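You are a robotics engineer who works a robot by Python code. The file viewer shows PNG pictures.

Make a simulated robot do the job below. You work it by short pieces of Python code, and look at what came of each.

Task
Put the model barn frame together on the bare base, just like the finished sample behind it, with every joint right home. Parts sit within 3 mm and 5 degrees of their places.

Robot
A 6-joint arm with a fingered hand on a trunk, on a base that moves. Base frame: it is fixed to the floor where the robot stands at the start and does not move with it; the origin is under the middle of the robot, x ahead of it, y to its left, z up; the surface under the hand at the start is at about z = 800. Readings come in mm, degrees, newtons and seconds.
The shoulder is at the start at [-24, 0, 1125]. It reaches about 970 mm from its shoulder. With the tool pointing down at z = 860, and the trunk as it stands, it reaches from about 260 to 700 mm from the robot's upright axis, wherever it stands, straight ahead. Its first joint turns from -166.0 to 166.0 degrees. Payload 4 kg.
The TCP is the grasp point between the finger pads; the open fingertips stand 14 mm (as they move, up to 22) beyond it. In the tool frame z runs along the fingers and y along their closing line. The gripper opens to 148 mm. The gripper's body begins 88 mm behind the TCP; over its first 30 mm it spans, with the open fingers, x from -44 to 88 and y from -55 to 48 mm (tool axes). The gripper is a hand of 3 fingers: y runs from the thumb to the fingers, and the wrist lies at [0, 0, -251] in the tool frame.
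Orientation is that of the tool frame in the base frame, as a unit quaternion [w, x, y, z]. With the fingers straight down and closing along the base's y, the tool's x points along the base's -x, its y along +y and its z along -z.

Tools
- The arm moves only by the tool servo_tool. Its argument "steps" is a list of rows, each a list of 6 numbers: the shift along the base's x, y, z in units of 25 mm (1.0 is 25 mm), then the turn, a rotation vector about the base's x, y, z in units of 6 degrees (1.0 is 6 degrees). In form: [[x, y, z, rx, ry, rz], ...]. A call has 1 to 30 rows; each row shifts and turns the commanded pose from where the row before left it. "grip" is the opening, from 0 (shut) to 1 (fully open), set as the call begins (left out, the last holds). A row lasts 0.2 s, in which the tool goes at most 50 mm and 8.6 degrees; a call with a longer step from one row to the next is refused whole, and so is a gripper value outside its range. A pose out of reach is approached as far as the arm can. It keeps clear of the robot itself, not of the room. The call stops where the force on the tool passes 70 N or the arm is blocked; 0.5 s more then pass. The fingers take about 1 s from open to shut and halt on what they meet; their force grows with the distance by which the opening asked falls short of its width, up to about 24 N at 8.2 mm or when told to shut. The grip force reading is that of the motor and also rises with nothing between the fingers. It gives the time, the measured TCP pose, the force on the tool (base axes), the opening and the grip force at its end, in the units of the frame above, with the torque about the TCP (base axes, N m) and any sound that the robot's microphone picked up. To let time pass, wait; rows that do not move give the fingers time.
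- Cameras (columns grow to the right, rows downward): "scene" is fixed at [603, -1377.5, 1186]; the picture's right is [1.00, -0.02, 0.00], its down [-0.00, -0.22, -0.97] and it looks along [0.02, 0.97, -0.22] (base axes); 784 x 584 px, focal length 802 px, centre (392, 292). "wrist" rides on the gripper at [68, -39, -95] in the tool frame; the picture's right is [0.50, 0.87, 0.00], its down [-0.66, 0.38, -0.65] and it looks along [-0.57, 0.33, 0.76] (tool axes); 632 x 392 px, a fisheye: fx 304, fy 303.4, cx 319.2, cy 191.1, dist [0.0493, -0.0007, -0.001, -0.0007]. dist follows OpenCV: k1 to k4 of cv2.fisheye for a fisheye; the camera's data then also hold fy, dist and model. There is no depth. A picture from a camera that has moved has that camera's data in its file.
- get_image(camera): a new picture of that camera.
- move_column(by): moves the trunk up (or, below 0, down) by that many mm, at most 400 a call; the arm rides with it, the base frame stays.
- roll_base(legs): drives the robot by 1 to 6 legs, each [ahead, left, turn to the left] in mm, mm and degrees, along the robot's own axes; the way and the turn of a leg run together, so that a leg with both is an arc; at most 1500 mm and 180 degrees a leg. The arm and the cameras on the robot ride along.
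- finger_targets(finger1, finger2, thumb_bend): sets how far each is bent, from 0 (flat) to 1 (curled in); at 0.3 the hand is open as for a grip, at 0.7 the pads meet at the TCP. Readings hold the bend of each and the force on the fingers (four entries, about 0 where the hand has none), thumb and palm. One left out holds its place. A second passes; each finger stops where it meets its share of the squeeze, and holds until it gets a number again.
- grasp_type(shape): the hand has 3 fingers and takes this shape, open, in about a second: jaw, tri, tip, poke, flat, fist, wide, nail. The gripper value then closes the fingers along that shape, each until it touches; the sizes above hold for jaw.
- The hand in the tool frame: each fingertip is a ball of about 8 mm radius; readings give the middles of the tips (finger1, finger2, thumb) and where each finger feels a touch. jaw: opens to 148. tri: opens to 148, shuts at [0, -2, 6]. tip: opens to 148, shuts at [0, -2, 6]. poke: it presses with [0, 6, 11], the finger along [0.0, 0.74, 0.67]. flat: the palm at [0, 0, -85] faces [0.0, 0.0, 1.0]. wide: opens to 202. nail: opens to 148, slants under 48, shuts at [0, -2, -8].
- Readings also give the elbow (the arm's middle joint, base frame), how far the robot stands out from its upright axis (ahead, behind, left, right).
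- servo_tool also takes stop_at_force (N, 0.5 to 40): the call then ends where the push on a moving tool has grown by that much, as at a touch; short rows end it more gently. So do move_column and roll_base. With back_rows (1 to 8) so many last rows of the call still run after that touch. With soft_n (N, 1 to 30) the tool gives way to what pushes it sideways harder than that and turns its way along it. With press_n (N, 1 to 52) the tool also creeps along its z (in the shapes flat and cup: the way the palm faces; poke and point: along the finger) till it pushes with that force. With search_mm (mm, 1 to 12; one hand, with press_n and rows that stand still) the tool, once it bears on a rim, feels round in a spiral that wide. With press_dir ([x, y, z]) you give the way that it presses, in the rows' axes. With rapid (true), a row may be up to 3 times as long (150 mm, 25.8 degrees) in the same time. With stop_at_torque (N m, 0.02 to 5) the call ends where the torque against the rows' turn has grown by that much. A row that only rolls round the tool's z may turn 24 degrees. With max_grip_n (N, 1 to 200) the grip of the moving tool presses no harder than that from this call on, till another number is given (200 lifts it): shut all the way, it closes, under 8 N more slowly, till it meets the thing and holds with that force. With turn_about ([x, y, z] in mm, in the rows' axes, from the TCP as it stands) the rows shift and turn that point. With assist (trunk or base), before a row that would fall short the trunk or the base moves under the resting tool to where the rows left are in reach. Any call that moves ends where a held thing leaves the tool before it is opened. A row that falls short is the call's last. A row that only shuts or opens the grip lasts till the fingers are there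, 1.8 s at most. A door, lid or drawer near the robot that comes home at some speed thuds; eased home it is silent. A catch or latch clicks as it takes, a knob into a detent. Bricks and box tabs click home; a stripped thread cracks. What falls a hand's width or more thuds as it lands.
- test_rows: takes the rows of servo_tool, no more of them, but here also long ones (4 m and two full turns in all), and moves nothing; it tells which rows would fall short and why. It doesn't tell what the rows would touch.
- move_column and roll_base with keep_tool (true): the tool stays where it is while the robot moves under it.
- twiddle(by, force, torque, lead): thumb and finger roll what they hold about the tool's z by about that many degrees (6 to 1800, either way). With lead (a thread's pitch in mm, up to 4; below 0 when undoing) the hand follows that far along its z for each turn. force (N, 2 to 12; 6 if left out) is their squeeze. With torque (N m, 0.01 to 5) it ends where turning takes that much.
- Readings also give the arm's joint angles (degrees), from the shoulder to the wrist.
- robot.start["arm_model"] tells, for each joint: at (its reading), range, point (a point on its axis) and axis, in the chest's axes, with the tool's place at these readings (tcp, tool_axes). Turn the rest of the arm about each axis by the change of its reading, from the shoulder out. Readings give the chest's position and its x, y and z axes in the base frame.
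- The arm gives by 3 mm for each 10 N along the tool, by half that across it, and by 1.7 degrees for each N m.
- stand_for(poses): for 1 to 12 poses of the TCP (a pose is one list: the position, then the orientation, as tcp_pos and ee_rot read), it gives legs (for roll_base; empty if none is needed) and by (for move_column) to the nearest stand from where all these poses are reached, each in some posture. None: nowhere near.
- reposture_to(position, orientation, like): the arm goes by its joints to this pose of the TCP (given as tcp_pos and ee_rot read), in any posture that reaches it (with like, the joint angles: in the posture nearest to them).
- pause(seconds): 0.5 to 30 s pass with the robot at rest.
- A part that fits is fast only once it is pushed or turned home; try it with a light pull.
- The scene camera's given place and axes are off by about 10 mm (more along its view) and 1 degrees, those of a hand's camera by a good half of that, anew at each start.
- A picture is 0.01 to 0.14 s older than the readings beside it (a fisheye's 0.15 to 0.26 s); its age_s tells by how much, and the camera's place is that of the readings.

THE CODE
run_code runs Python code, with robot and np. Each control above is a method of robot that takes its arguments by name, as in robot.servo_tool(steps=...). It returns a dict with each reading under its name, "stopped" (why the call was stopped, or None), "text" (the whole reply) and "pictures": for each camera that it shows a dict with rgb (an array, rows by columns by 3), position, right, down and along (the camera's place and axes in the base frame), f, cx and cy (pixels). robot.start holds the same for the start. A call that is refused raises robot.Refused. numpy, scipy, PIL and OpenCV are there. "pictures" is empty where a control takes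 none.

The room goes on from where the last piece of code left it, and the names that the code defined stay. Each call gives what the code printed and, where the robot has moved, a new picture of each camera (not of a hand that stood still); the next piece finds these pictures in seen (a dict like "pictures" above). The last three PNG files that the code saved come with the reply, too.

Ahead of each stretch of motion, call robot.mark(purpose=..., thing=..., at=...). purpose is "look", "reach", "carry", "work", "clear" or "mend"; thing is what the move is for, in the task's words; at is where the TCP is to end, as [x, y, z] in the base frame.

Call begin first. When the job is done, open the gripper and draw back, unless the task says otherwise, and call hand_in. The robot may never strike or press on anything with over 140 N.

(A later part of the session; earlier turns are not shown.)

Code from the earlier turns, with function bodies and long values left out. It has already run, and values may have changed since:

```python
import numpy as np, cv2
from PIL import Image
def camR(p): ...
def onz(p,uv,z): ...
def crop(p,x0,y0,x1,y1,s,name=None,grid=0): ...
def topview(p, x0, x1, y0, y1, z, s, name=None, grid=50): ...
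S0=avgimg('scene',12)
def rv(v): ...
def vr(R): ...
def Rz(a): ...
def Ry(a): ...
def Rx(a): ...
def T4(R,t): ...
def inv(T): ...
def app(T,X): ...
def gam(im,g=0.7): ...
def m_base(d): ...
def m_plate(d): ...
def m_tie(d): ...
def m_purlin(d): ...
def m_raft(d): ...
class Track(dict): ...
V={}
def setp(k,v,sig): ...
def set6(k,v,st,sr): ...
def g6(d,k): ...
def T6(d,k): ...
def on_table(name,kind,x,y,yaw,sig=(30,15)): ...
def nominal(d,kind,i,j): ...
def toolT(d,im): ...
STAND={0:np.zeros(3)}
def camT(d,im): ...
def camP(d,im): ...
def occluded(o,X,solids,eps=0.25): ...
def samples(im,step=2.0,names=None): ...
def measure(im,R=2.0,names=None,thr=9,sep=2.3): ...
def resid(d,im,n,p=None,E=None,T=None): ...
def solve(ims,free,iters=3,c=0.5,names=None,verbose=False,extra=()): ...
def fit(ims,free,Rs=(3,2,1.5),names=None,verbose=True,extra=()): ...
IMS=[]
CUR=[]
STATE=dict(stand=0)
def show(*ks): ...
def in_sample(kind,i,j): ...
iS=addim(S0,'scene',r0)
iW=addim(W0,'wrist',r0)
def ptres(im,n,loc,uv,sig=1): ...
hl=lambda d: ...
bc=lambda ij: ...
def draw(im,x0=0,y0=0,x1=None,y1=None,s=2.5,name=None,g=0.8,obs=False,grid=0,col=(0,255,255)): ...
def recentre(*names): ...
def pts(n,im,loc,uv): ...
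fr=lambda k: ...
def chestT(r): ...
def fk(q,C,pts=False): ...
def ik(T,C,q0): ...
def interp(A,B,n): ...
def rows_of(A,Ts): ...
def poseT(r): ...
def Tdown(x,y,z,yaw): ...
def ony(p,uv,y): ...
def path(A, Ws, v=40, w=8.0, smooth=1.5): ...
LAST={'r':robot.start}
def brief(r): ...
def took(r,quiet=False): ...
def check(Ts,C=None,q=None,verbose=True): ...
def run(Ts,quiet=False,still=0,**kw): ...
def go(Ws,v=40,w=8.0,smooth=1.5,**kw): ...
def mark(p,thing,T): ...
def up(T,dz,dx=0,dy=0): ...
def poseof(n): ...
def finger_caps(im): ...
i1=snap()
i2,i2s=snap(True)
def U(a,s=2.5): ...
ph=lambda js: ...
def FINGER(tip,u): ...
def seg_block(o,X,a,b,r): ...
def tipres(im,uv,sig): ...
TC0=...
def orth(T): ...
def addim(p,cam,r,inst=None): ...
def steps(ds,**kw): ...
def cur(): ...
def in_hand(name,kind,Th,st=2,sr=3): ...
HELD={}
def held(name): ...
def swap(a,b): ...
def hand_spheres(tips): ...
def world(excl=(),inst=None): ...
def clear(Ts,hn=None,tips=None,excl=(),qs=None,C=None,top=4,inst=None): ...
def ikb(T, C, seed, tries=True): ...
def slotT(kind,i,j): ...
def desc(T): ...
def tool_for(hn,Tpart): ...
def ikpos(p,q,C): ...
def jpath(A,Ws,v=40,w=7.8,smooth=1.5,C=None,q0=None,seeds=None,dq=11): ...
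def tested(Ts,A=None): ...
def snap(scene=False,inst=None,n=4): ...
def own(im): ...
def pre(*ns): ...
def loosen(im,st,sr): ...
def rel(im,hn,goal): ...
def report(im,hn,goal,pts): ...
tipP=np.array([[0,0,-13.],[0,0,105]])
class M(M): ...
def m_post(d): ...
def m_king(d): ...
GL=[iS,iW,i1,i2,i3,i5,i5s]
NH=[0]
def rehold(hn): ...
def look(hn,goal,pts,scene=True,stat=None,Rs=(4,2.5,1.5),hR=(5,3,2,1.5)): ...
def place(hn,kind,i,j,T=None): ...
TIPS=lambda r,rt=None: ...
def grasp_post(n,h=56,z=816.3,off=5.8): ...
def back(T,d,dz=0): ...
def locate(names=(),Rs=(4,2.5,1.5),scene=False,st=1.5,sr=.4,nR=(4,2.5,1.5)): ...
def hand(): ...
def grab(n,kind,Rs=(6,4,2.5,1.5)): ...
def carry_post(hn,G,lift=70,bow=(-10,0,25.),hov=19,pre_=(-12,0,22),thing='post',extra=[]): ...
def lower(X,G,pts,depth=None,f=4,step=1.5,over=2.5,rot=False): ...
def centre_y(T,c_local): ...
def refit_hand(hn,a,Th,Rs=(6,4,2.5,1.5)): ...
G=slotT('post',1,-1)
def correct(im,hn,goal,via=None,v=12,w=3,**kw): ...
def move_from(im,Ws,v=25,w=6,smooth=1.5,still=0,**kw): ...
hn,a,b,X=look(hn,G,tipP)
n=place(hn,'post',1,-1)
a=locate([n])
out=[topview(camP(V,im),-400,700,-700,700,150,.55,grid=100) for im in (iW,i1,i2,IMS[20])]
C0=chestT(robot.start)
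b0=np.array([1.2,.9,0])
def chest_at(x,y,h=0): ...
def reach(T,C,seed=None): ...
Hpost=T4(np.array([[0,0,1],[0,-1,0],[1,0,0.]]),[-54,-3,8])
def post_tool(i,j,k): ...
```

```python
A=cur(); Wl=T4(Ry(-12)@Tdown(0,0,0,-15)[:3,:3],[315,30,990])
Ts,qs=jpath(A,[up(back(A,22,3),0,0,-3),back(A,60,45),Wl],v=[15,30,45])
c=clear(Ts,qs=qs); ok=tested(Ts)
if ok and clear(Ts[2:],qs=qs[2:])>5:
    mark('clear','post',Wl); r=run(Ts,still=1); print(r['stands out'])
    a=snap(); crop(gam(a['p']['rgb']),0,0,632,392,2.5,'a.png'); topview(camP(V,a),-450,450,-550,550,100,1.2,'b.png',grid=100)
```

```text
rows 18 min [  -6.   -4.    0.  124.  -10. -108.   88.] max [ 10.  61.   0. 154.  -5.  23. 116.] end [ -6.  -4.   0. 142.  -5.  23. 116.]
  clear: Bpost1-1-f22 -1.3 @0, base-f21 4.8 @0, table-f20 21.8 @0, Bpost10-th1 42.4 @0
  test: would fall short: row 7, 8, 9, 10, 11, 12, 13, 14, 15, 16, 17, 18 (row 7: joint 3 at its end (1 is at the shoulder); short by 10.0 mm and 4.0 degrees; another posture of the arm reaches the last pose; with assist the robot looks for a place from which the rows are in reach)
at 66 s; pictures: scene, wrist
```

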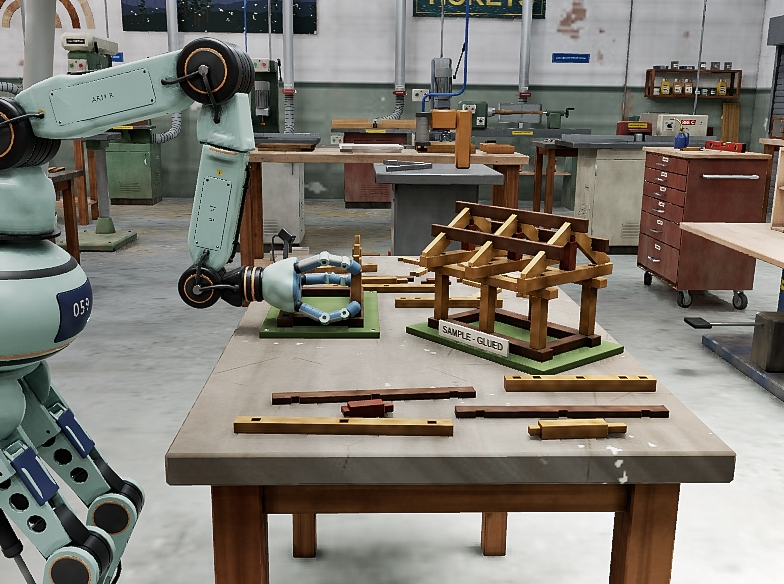

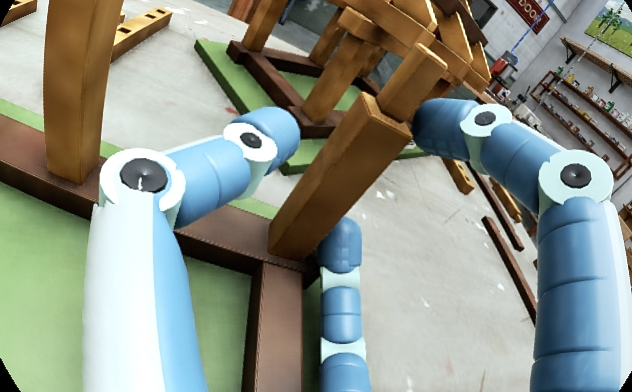

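```python
Wm=T4(Ry(-42)@Tdown(0,0,0,-3)[:3,:3],[460,-35,965]); Wl=T4(Ry(-8)@Tdown(0,0,0,-15)[:3,:3],[312,30,995])
Ts,qs=jpath(A,[up(back(A,22,3),0,0,-3),back(A,48,25),Wm,Wl],v=[15,30,45,45])
c=clear(Ts,qs=qs); ok=tested(Ts)
if ok and clear(Ts[2:],qs=qs[2:])>5:
    mark('clear','post',Wl); r=run(Ts,still=1); print(r['stands out'])
    a=snap(); crop(gam(a['p']['rgb']),0,0,632,392,2.5,'a.png'); topview(camP(V,a),-450,450,-550,550,100,1.2,'b.png',grid=100)
```

```text
rows 17 min [  -6.   -3.    0.  124.  -13. -107.   89.] max [ 10.  61.   0. 144.  -3.  29. 114.] end [ -6.  -3.   0. 139.  -3.  29. 114.]
  clear: Bpost1-1-f22 -1.2 @0, base-f21 5.1 @0, table-f20 21.8 @0, Bpost10-th1 42.6 @0
  test: every row is in reach
  clear: base-f20 15.3 @0, Bpost1-1-f22 23.6 @0, table-f20 38.2 @0, Bpost10-th1 57.5 @0
t 69.9 stop None tcp [313.1, 29.2, 995.7] F [0.6, -1.1, -1.2] Tq [0.02, 0.01, 0.01] grip 39.2 0.1
[399.0, 278.0, 350.0, 260.0]
at 70 s; pictures: scene, wrist, a.png, b.png
```

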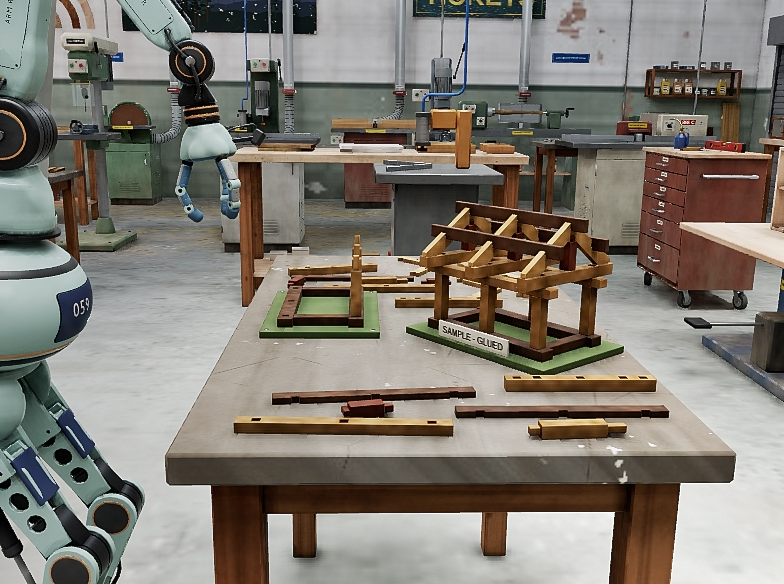

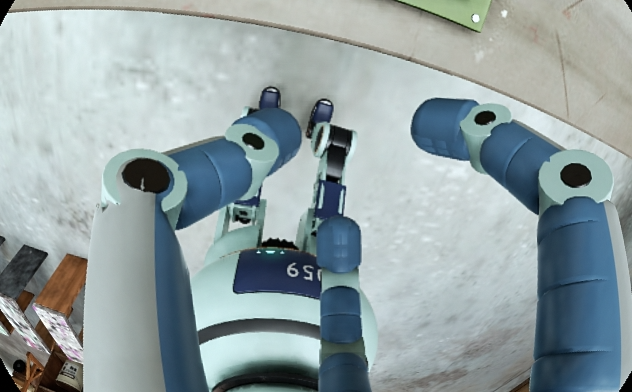

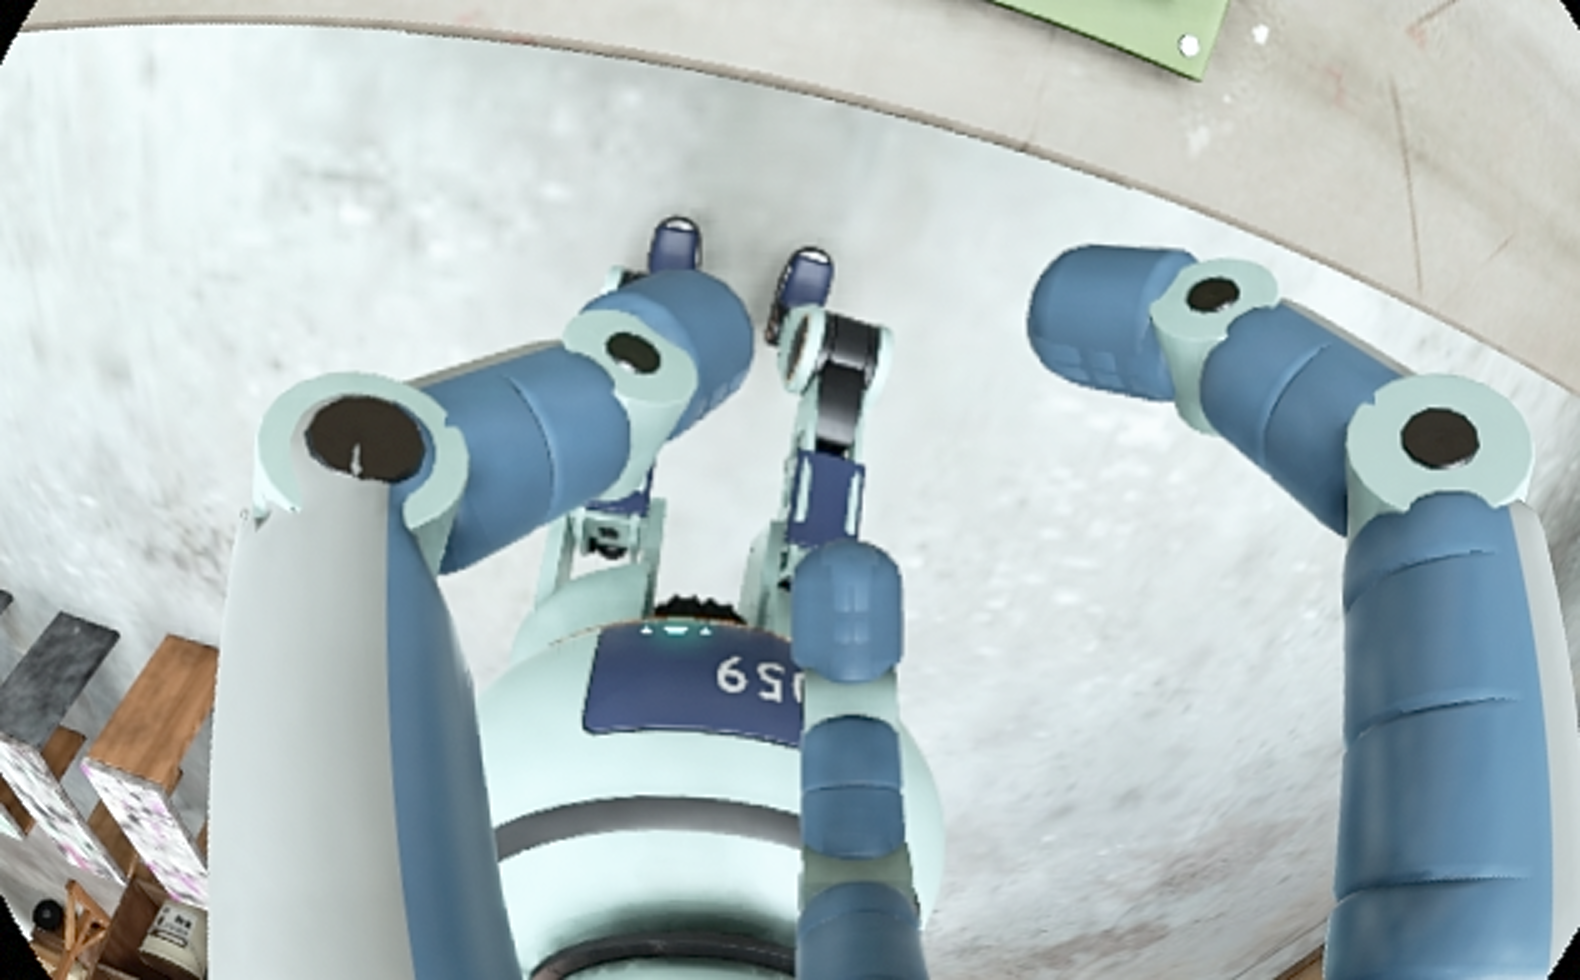

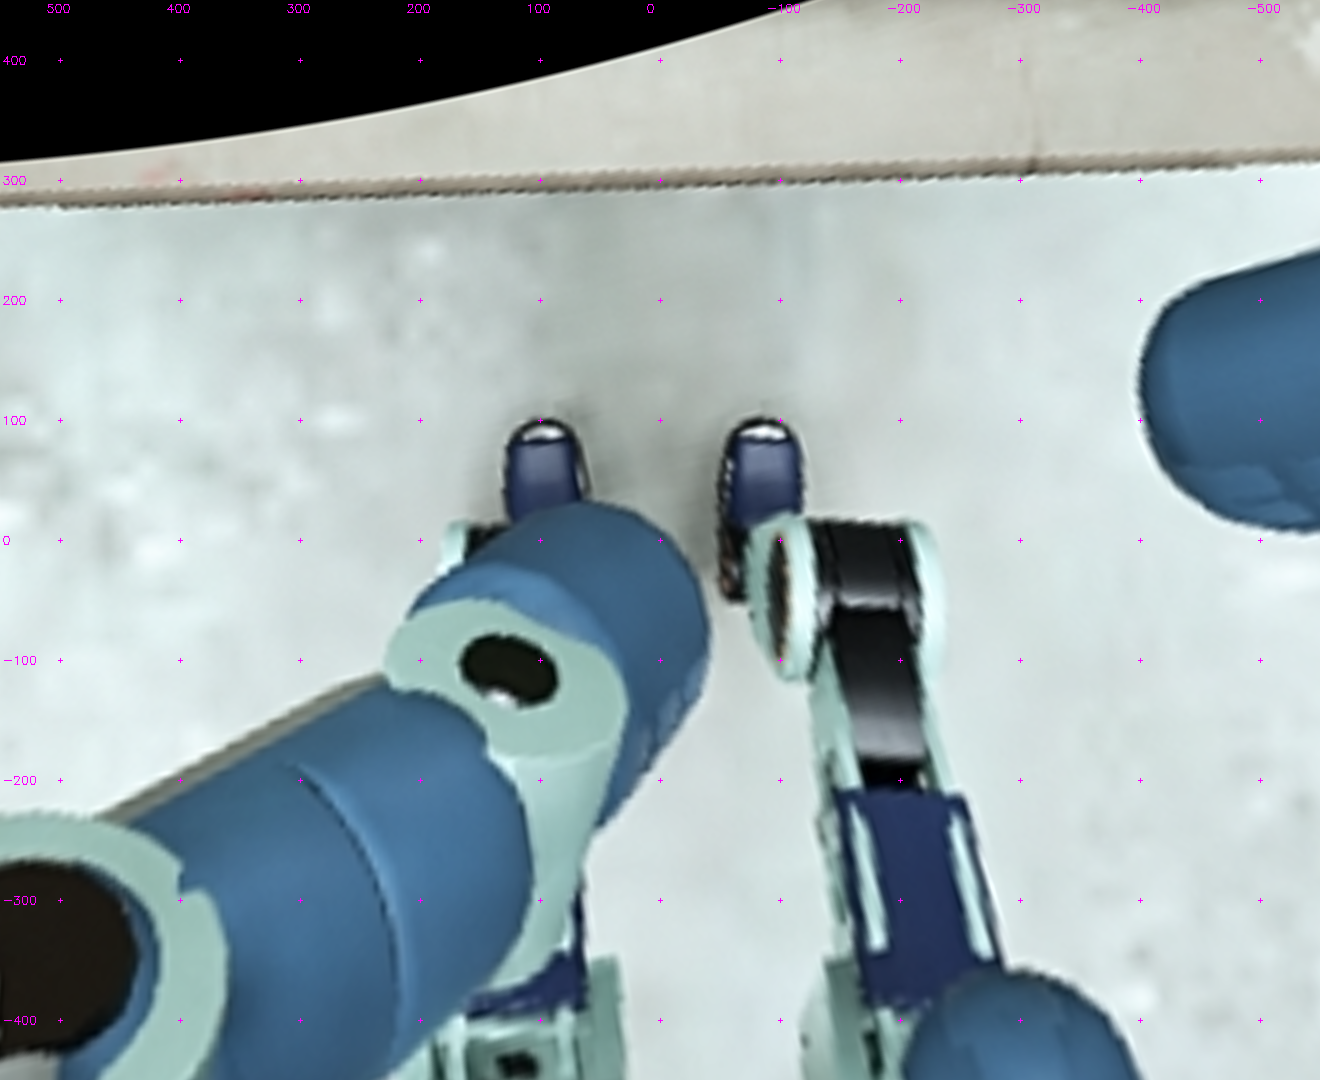

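```python
def raw():
    p=robot.get_image(camera='wrist')['pictures']['wrist']; A=orth(T4(camR(p).T,p['position']))@inv(TC0); return interp(A,poseT(LAST['r']),2)[0]
def STc():
    s=STATE['stand']
    if not s: return np.eye(4)
    c=STAND[s]; R=Rz(V[f'st{s}.a']); return T4(R,np.array([V[f'st{s}.x'],V[f'st{s}.y'],V[f'st{s}.z']])+c-R@c)
def cur(): return STc()@raw()
def chestT(r): return STc()@T4(np.array(r['chest axes']).T,r['chest position'])
def rows_of(A,Ts):
    out=[]; Rr=STc()[:3,:3].T
    for B in Ts:
        out.append([float(v) for v in np.r_[Rr@(B[:3,3]-A[:3,3])/25,Rr@vr(B[:3,:3]@A[:3,:3].T)/6]]); A=B
    return out
def addim(p,cam,r,inst=None):
    im=dict(id=len(IMS),cam=cam,p=p,tool=raw(),tips=r['fingertips'],stand=STATE['stand'],inst=list(inst or CUR),T0=T4(camR(p).T,p['position']),r={k:v for k,v in r.items() if k not in('pictures','text')})
    set6('im%d'%im['id'],np.zeros(6),.7,.2); IMS.append(im); return im
def where():
    x,y,h=LAST['r']['robot x, y, heading']; s=STATE['stand']; p=app(STc(),[x,y,0]); return p[0],p[1],h+(V[f'st{s}.a'] if s else 0)
def drive(x,y,h=0,via=(),**kw):
    x0,y0,h0=where(); S=STc(); legs=[]
    for (xx,yy,hh) in list(via)+[(x,y,h)]:
        d=Rz(-h0)@[xx-x0,yy-y0,0]; legs.append([float(d[0]),float(d[1]),float(hh-h0) if abs(hh-h0)>1 else 0.]); x0,y0,h0=xx,yy,h0+legs[-1][2]
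    t0=LAST['r']['time_s']; r=took(robot.roll_base(legs=legs,**kw)); print('  legs',np.round(legs,1).tolist(),'at',r['robot x, y, heading'],'dt',round(r['time_s']-t0,1),'chest',r['chest position'])
    so=STATE['stand']; s=max(STAND)+1; c=np.array([r['robot x, y, heading'][0],r['robot x, y, heading'][1],0]); STAND[s]=c; e=app(S,c)-c
    setp(f'st{s}.x',e[0],8); setp(f'st{s}.y',e[1],8); setp(f'st{s}.z',e[2],1.); setp(f'st{s}.a',V[f'st{so}.a'] if so else 0,1); STATE['stand']=s
    return r
def relocate(Rs=(10,6,4,2.5,1.5),skip=()):
    a=snap(); s='st%d'%STATE['stand']; nm=[n for n in CUR if n not in HELD and n not in skip]
    fit([a],pre(s),Rs=Rs,names=nm); fit([a],lambda k:pre(s)(k) or own(a)(k),Rs=(1.5,),names=nm); show(s,'im%d'%a['id']); return a
mark('reach','post',up(cur(),0,204,149))
r=drive(205,150); print(r['text'])
```

```text
t 72.2 stop None tcp [516.1, 174.2, 995.4] F [0.3, -0.3, 0.0] Tq [0.01, 0.02, 0.02] grip 39.2 0.1
  legs [[204.1, 148.7, 0.0]] at [198.3, 145.9, -0.2] dt 2.3 chest [149.1, 145.5, 1129.5]
time_s: 72.2
tcp_pos: [516.1, 174.2, 995.4]
ee_rot: [-0.009, 0.989, -0.129, 0.07]
force: [0.3, -0.3, 0.0]
wrist_torque: [0.01, 0.02, 0.02]
grip_width: 39.2
finger_force: 0.1
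shape: fingers
bend: [0.55, 0.55, 0.6]
finger forces: [0.1, 0.2, 0.0, 0.0, 0.0, 0.0]
fingertips: [[30.3, 17.7, 6.8], [-30.6, 18.1, 5.8], [0.5, -26.2, 5.9]]
joint angles: [-5.9, -3.6, 0.0, 138.9, -3.2, 29.1, 113.4]
elbow: [242.3, 147.7, 1495.6]
trunk travel left (down, up): [-275.0, 42.0]
robot x, y, heading: [198.3, 145.9, -0.2]
stands out: [400.0, 278.0, 350.0, 260.0]
chest position: [149.1, 145.5, 1129.5]
chest axes: [[0.9912, -0.0017, -0.1325], [0.0017, 1.0, -0.0001], [0.1325, -0.0001, 0.9912]]
at 72 s; pictures: scene, wrist
```

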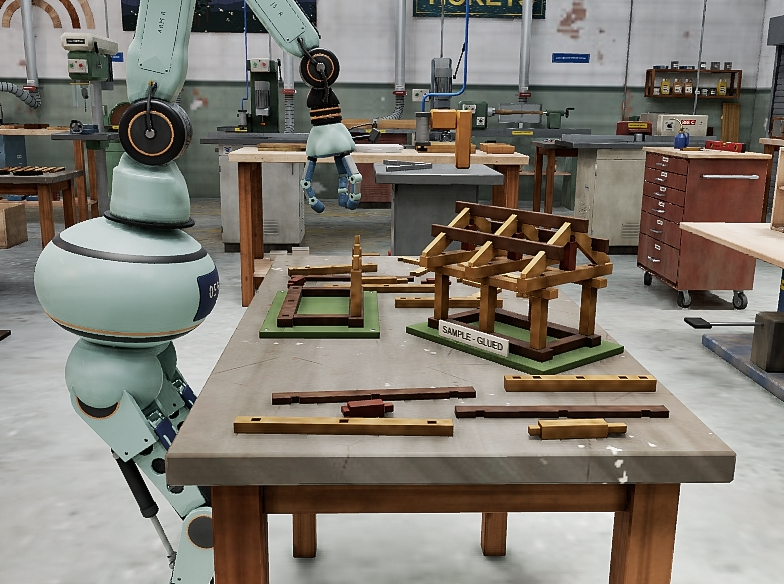

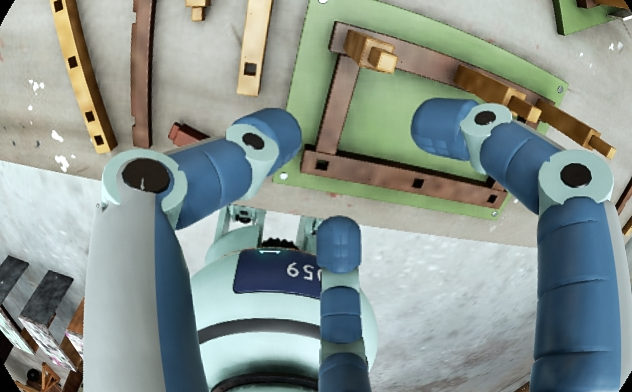

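```python
def where():
    r=LAST['r']; C=chestT(r); h=np.degrees(np.arctan2(C[1,0],C[0,0])); p=C[:3,3]-Rz(h)@[-55,.7,0]; return p[0],p[1],h
def chest_at(x,y,h=0): return T4(Rz(h),[x,y,0])@C0
a=relocate(); print(where()); GL.append(a)
setp('K1.x',585,20); setp('K1.y',-441,20); setp('K1.a',192,10)
fit([IMS[20],iW,i1,iS],pre('K1'),Rs=(5,3,2),names=['K1']); show('K1')
fit([a,iW,iS],pre('K2','T3','U3'),Rs=(5,3,2),names=['K2','T3','U3']); show('K2','T3','U3')
draw(a,name='a.png'); draw(IMS[20],450,20,632,200,6,name='b.png')
print(len(GL),[im['id'] for im in GL])
```

```text
n 1249 med 0.307 step 0.004
n 1252 med 0.26 step 0.065
st1.x=-1.24(0.71)  st1.y=0.52(1.28)  st1.z=-0.16(0.57)  st1.a=-0.22(0.19)  im47.0=-0.02(0.70)  im47.1=0.00(0.70)  im47.2=0.08(0.58)  im47.3=0.09(0.03)  im47.4=0.17(0.03)  im47.5=0.02(0.19)
(np.float64(202.85089589341615), np.float64(145.2002621320809), np.float64(-0.32030903405547967))
n 351 med 0.158 step 0.004
K1.x=585.46(0.05)  K1.y=-439.81(0.06)  K1.a=194.68(0.18)
n 585 med 0.117 step 0.006
T3.x=488.38(0.08)  T3.y=421.00(0.09)  T3.a=19.29(0.09)  K2.x=419.33(0.17)  K2.y=278.62(0.19)  K2.a=71.49(0.49)  U3.x=536.14(0.19)  U3.y=347.16(0.10)  U3.a=181.74(0.08)
13 [0, 1, 2, 3, 5, 7, 7, 19, 20, 26, 29, 45, 47]
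at 72 s; pictures: a.png, b.png
```

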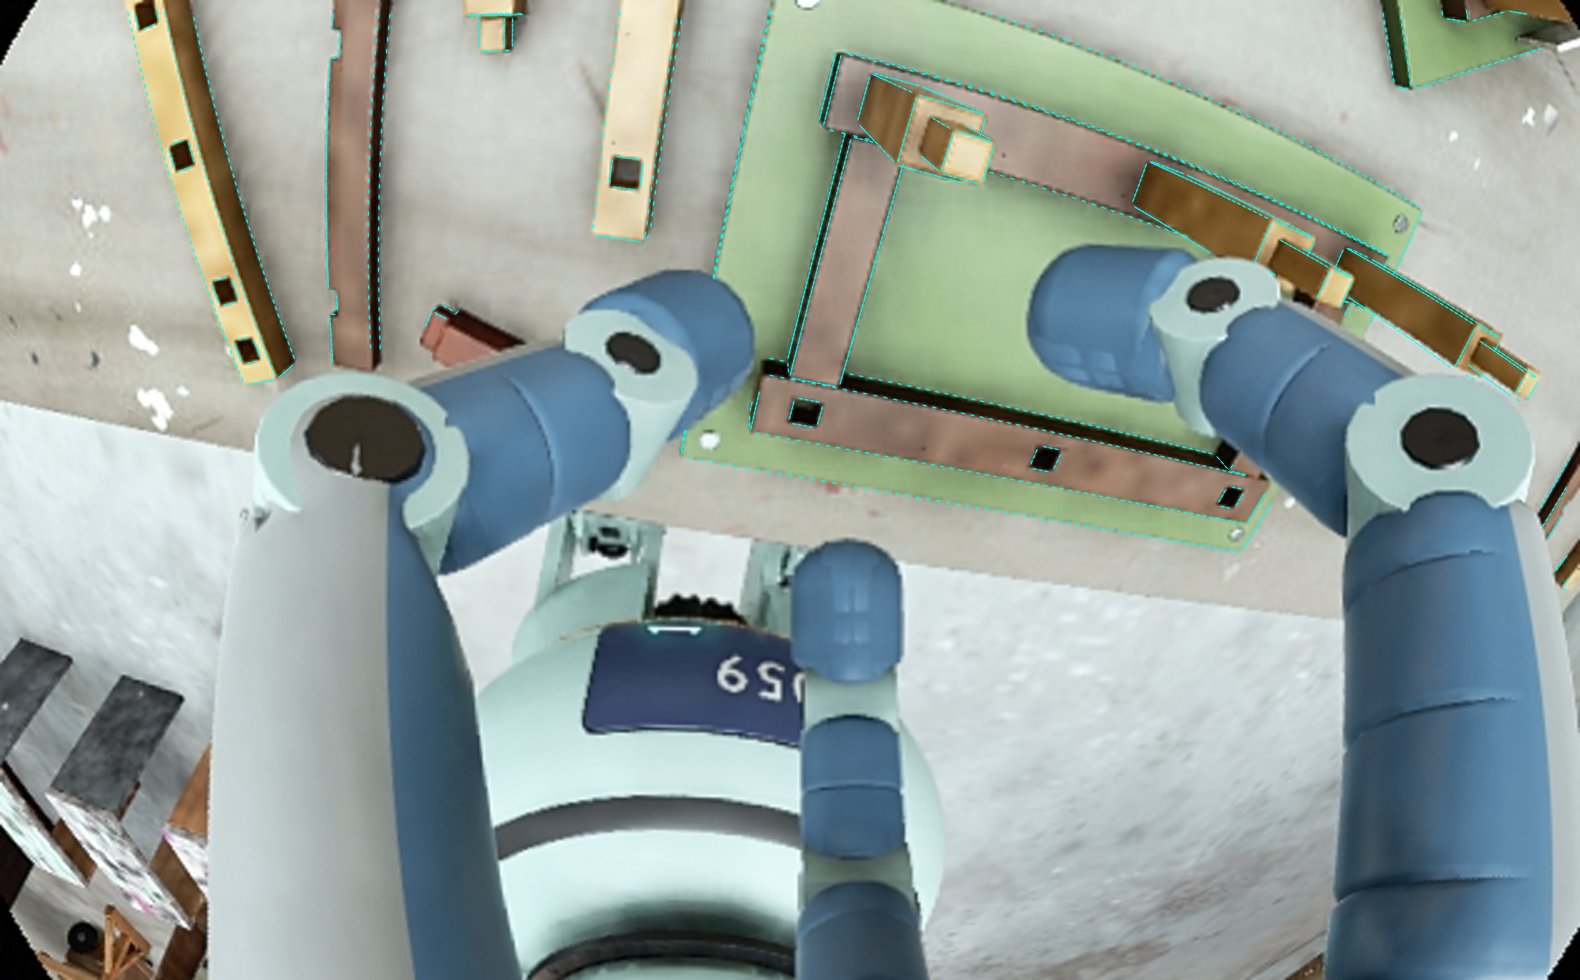

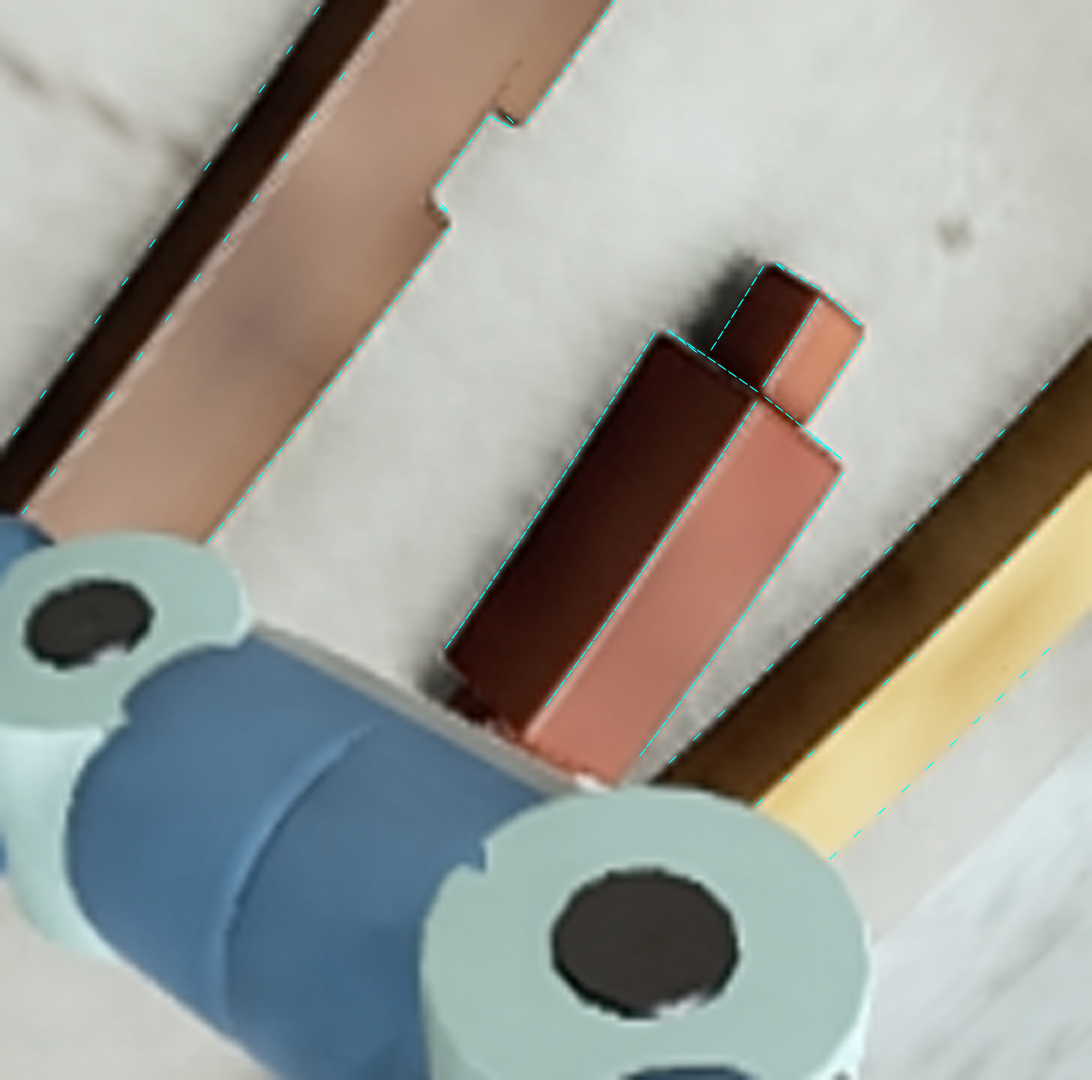

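```python
bend=lambda r:float(0.3+(82-r)/185)
def fingers(rf,rt,rf2=None):
    r=took(robot.finger_targets(finger1=bend(rf),finger2=bend(rf if rf2 is None else rf2),thumb_bend=bend(rt))); hand(); return r
def grab(n,kind,c_local,Rs=(6,4,2.5,1.5)):
    a=snap(); loosen(a,1.5,.4); fit([a],own(a),Rs=(4,2.5,1.5),names=[m for m in CUR if m!=n]); show('im%d'%a['id'])
    NH[0]+=1; hn=n+'h%d_'%NH[0]; Th=inv(toolT(V,a))@poseof(n)
    in_hand(hn,kind,centre_y(Th,c_local) if c_local is not None else Th); swap(n,hn); a['inst']=list(CUR)
    fit([a],pre(hn),Rs=Rs,names=[hn]); show(hn); print(held(hn)[:3]); return hn,a
Gp=grasp_post('P5',h=55,z=817.3,off=2.3); Hp=up(Gp,50)
Ts,qs=jpath(cur(),[np.array([15,15,15.]),up(Hp,30),Hp],v=[0,45,25]); c=clear(Ts,qs=qs); ok=tested(Ts); clear([Gp])
if ok and c>8:
    mark('reach','post',Gp); r=run(Ts,still=1); a=locate(['P5']); GL.append(a); draw(a,name='a.png')
    Gp=grasp_post('P5',h=55,z=817.3,off=2.3)
    if clear([Gp],excl=['table'])>-.5:
        r=move_from(a,[up(Gp,12),Gp],v=[28,12]); r=fingers(15,16)
        hn,a=grab('P5','post',[0,0,55]); draw(a,200,20,470,320,4,'b.png')
```

```text
rows 7 min [-20.  -2.   0. 114.  -5.  29. 105.] max [ -8.  30.   0. 137.  -3.  32. 113.] end [-20.  30.   0. 114.  -5.  29. 105.]
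  clear: P5-f12 36.2 @6, U3-th2 45.0 @6, A2-f22 46.2 @6, Bpost11-f12 47.2 @0
  test: every row is in reach
  clear: U3-th2 1.5 @0, P5-f22 2.0 @0, table-f12 2.3 @0, A2-f21 12.3 @0
t 74.1 stop None tcp [608.7, 300.4, 868.7] F [0.6, 0.3, 0.7] Tq [-0.03, -0.01, -0.01] grip 39.2 0.0
n 1571 med 0.215 step 0.002
im48.0=0.47(0.04)  im48.1=0.05(0.04)  im48.2=0.25(0.03)  im48.3=-0.01(0.01)  im48.4=0.10(0.02)  im48.5=-0.08(0.01)
n 247 med 0.221 step 0.002
P5.x=591.80(0.07)  P5.y=299.23(0.05)  P5.a=9.37(0.06)
  clear: U3-th2 1.6 @0, P5-f22 2.0 @0, table-f12 2.3 @0, A2-f21 12.2 @0
t 75.2 stop None tcp [608.5, 299.0, 815.5] F [0.7, 0.1, -0.2] Tq [0.04, 0.01, -0.02] grip 39.2 0.0
t 76.5 stop None tcp [607.3, 299.5, 815.7] F [-1.0, 0.3, 0.6] Tq [0.01, 0.02, 0.01] grip 15.2 11.7
  bend [0.69, 0.69, 0.64] forces [5.7, 6.4, 0.0, 0.0, 11.5, 0.0] tips [[9.4, 7.0, 5.2], [-7.9, 7.1, 4.8], [0.9, -21.0, 7.4]] touch [[9.3, 2.1, 5.5], [-8.8, 2.2, 8.9], [0.0, -15.4, 7.6]]
n 1156 med 0.179 step 0.015
im49.0=1.29(0.05)  im49.1=-0.78(0.03)  im49.2=-1.00(0.03)  im49.3=0.03(0.01)  im49.4=0.12(0.02)  im49.5=-0.07(0.01)
n 310 med 0.2 step 0.009
P5h18_.0=-0.68(0.09)  P5h18_.1=-1.75(0.06)  P5h18_.2=-0.41(0.05)  P5h18_.3=-0.79(0.07)  P5h18_.4=0.03(0.19)  P5h18_.5=-2.86(0.43)
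[[ -0.    -0.01   1.   -55.31]
 [  0.05  -1.    -0.01  -5.51]
 [  1.     0.05   0.     8.22]]
at 76 s; pictures: scene, wrist, a.png, b.png
```

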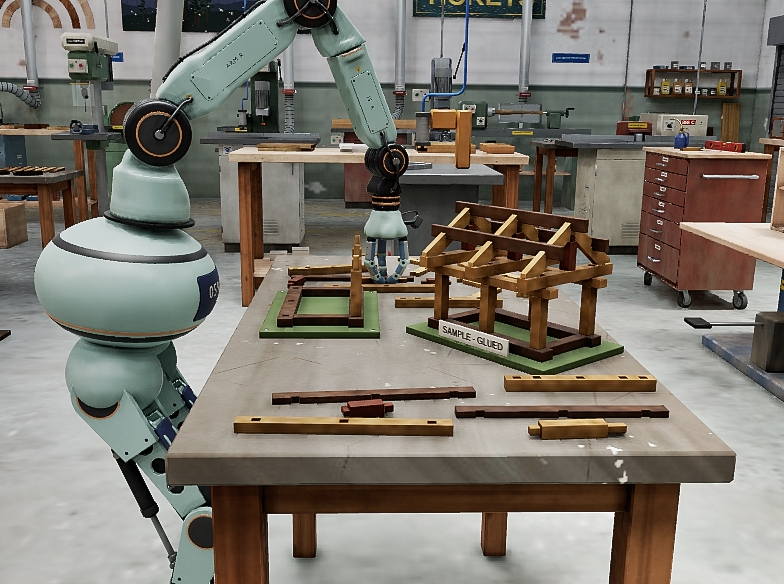

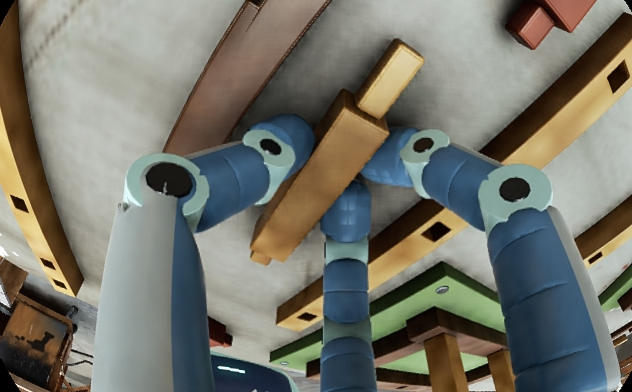

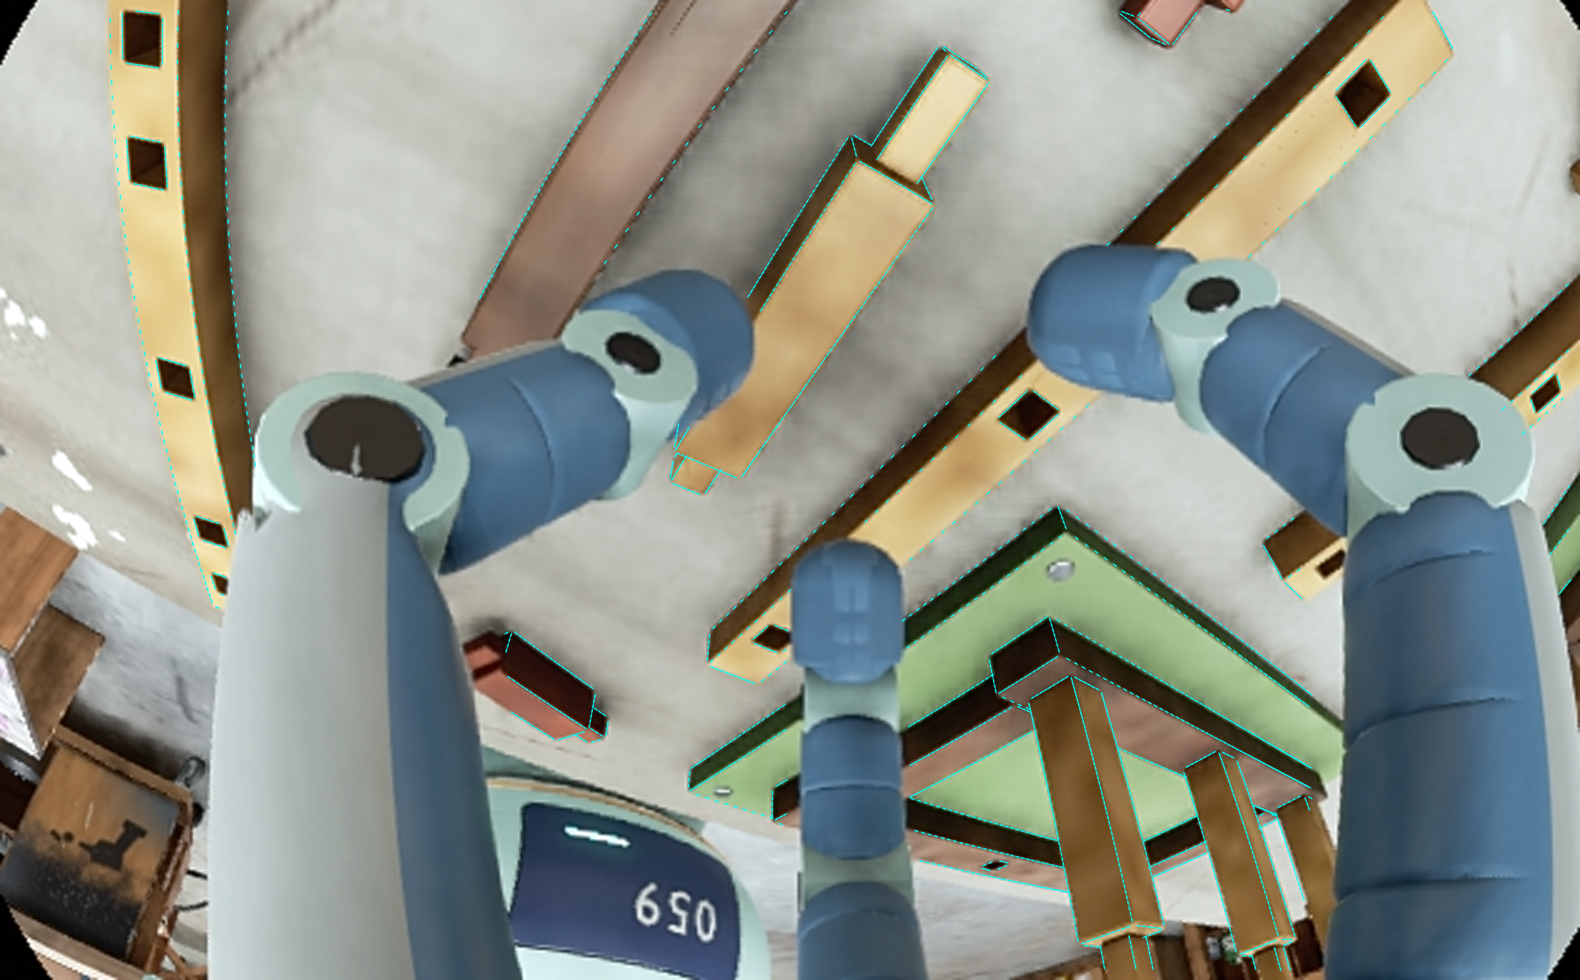

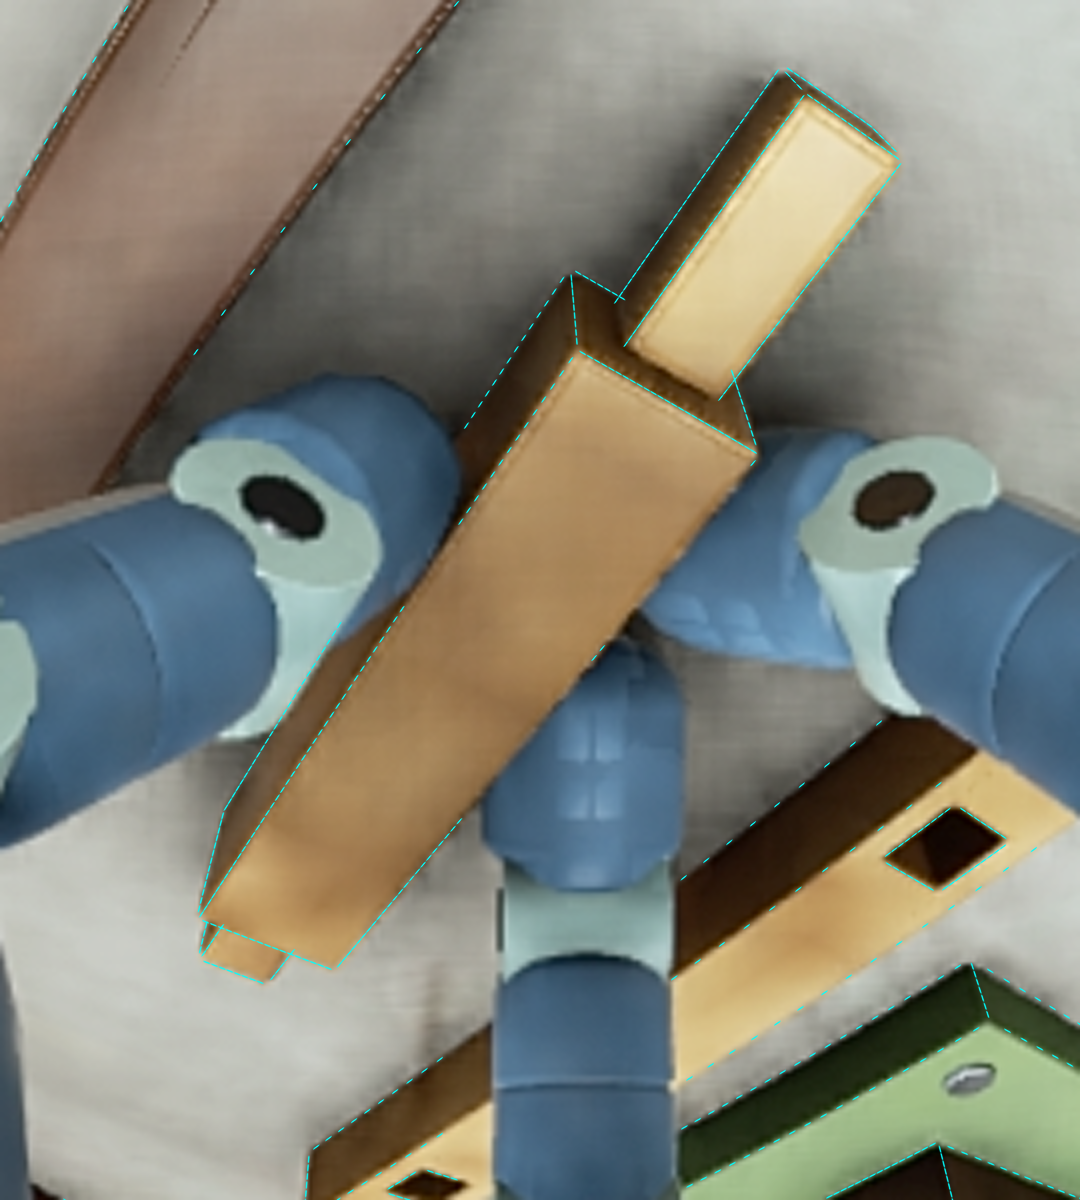

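```python
def RZ(a): return T4(Rz(a),[0,0,0])
G=slotT('post',-1,0)@RZ(-90); Tg=tool_for(hn,G); A=cur(); C=chestT(LAST['r']); print(reach(Tg,C))
Hv=up(Tg,20); Wp=up(Hv,25,0,15); Wm=T4(interp(A,Hv,2)[0][:3,:3],[490,230,950])
Ts=path(A,[up(A,60),Wm,Wp,Hv],v=[25,45,45,14],w=7.8); qs,es=check(Ts); print(qs.round()); clear(Ts[2:],hn,qs=qs[2:]); tested(Ts)
```

```text
[[-31, 63, 0, 131, -64, 85, -69], [-31, 63, 0, 131, 116, -85, 111]]
rows 22 err 239.4 min [-33.  -6.   0. 114. -50.  24. 105.] max [ 13.  35.   0. 147.  -6.  48. 172.] end [ 13.  -1.   0. 147. -37.  26. 172.] dq 23.0
[[-20.  35.   0. 114.  -6.  24. 105.]
 [-20.  32.   0. 114.  -6.  27. 105.]
 [-20.  29.   0. 115.  -7.  29. 107.]
 [-22.  26.   0. 119. -17.  27. 121.]
 [-26.  23.   0. 125. -34.  25. 145.]
 [-29.  20.   0. 129. -50.  27. 167.]
 [-31.  19.   0. 130. -50.  32. 172.]
 [-32.  17.   0. 130. -47.  37. 172.]
 [-32.  15.   0. 131. -44.  41. 172.]
 [-33.  13.   0. 132. -42.  44. 172.]
 [-32.  11.   0. 132. -41.  47. 172.]
 [-30.   9.   0. 134. -40.  48. 172.]
 [-27.   8.   0. 135. -40.  48. 172.]
 [-23.   6.   0. 137. -41.  47. 172.]
 [-18.   4.   0. 139. -41.  45. 172.]
 [-12.   0.   0. 142. -41.  41. 172.]
 [ -5.  -5.   0. 146. -41.  36. 172.]
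 [  1.  -6.   0. 147. -39.  34. 172.]
 [  7.  -6.   0. 147. -38.  32. 172.]
 [ 11.  -4.   0. 147. -37.  30. 172.]
 [ 13.  -2.   0. 147. -37.  27. 172.]
 [ 13.  -1.   0. 147. -37.  26. 172.]]
  clear: base-held 7.1 @19, K2-wr 25.1 @19, base-f20 30.7 @19, table-held 35.1 @19
  test: would fall short: row 7, 8, 9, 10, 11, 12, 13, 14, 15, 16, 17, 18, 19, 20 (row 7: joint 6 at its end (1 is at the shoulder); short by 13.0 mm and 5.0 degrees; another posture of the arm reaches the last pose; with assist the robot looks for a place from which the rows are in reach)
at 76 s; pictures: scene, wrist
```

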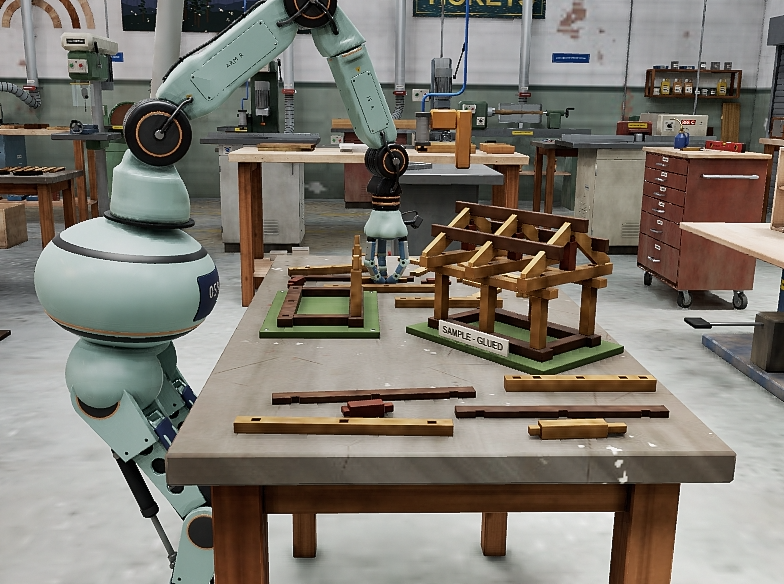

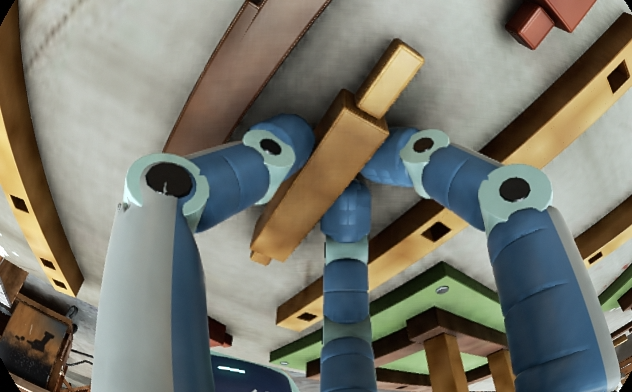

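```python
sd=[-31,60,0,131,-64,85,-69]
Ts,qs=jpath(A,[up(A,65),np.array([-25,35,35.]),Wp,Hv],v=[25,0,45,14],seeds={2:sd,3:sd}); c=clear(Ts[2:],hn,qs=qs[2:]); ok=tested(Ts)
print(np.array([T[:3,3] for T in Ts[::3]]).round())
if c>5 and ok:
    mark('carry','post',Ts[-1]); r=run(Ts,still=2); hand()
    hn,a,b,X=look(hn,G,tipP,hR=(7,4,2.5,1.5),Rs=(6,4,2.5,1.5)); draw(a,name='a.png'); draw(b,240,200,400,340,7,'b.png')
```

```text
rows 41 min [-37.  21.   0. 114. -64.  24. -72.] max [-20.  60.   0. 134.  -5.  86. 106.] end [-31.  60.   0. 133. -64.  85. -70.]
  clear: base-held 7.1 @38, Bpost11-held 13.8 @21, K2-wr 25.2 @38, base-f20 30.7 @38
  test: every row is in reach
[[606. 298. 824.]
 [601. 296. 884.]
 [576. 286. 900.]
 [553. 273. 913.]
 [532. 259. 924.]
 [513. 241. 932.]
 [496. 222. 938.]
 [481. 201. 941.]
 [468. 179. 943.]
 [456. 156. 942.]
 [447. 131. 940.]
 [438. 106. 935.]
 [431.  79. 930.]
 [429.  55. 906.]]
t 81.3 stop None tcp [482.0, 202.4, 941.0] F [-0.4, -0.2, 0.2] Tq [-0.01, 0.01, -0.02] grip 18.7 17.5
t 85.6 stop None tcp [431.3, 54.0, 902.4] F [0.3, 0.6, 4.0] Tq [-0.03, -0.02, 0.02] grip 19.2 18.3
  bend [0.6, 0.6, 0.64] forces [8.6, 9.0, 0.1, 0.0, 18.2, 0.0] tips [[22.1, 10.5, 9.0], [-20.7, 11.3, 9.2], [-0.1, -15.3, 3.8]] touch [[24.3, 6.0, 6.3], [-21.6, 6.3, 7.7], [0.2, -9.9, 5.2]]
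n 882 med 0.184 step 0.001
n 102 med 0.348 step 0.038
  rel [-2.26  4.3  21.11] rot [-0.3  -3.9   1.85]  pts [[-1.37, 4.24, 21.14], [-9.41, 4.74, 20.87]]
n 124 med 0.547 step 0.228
  rel [-2.24  4.34 21.04] rot [-0.1  -3.32  3.  ]  pts [[-1.49, 4.34, 21.06], [-8.33, 4.36, 20.86]]
im50.0=-1.12(0.06)  im50.1=-2.13(0.06)  im50.2=-1.11(0.08)  im50.3=0.23(0.02)  im50.4=0.14(0.01)  im50.5=0.28(0.03)
  in hand [-54.    -7.18   7.94] rot [130.07  -1.04 123.33]
at 86 s; pictures: scene, wrist, a.png, b.png
```

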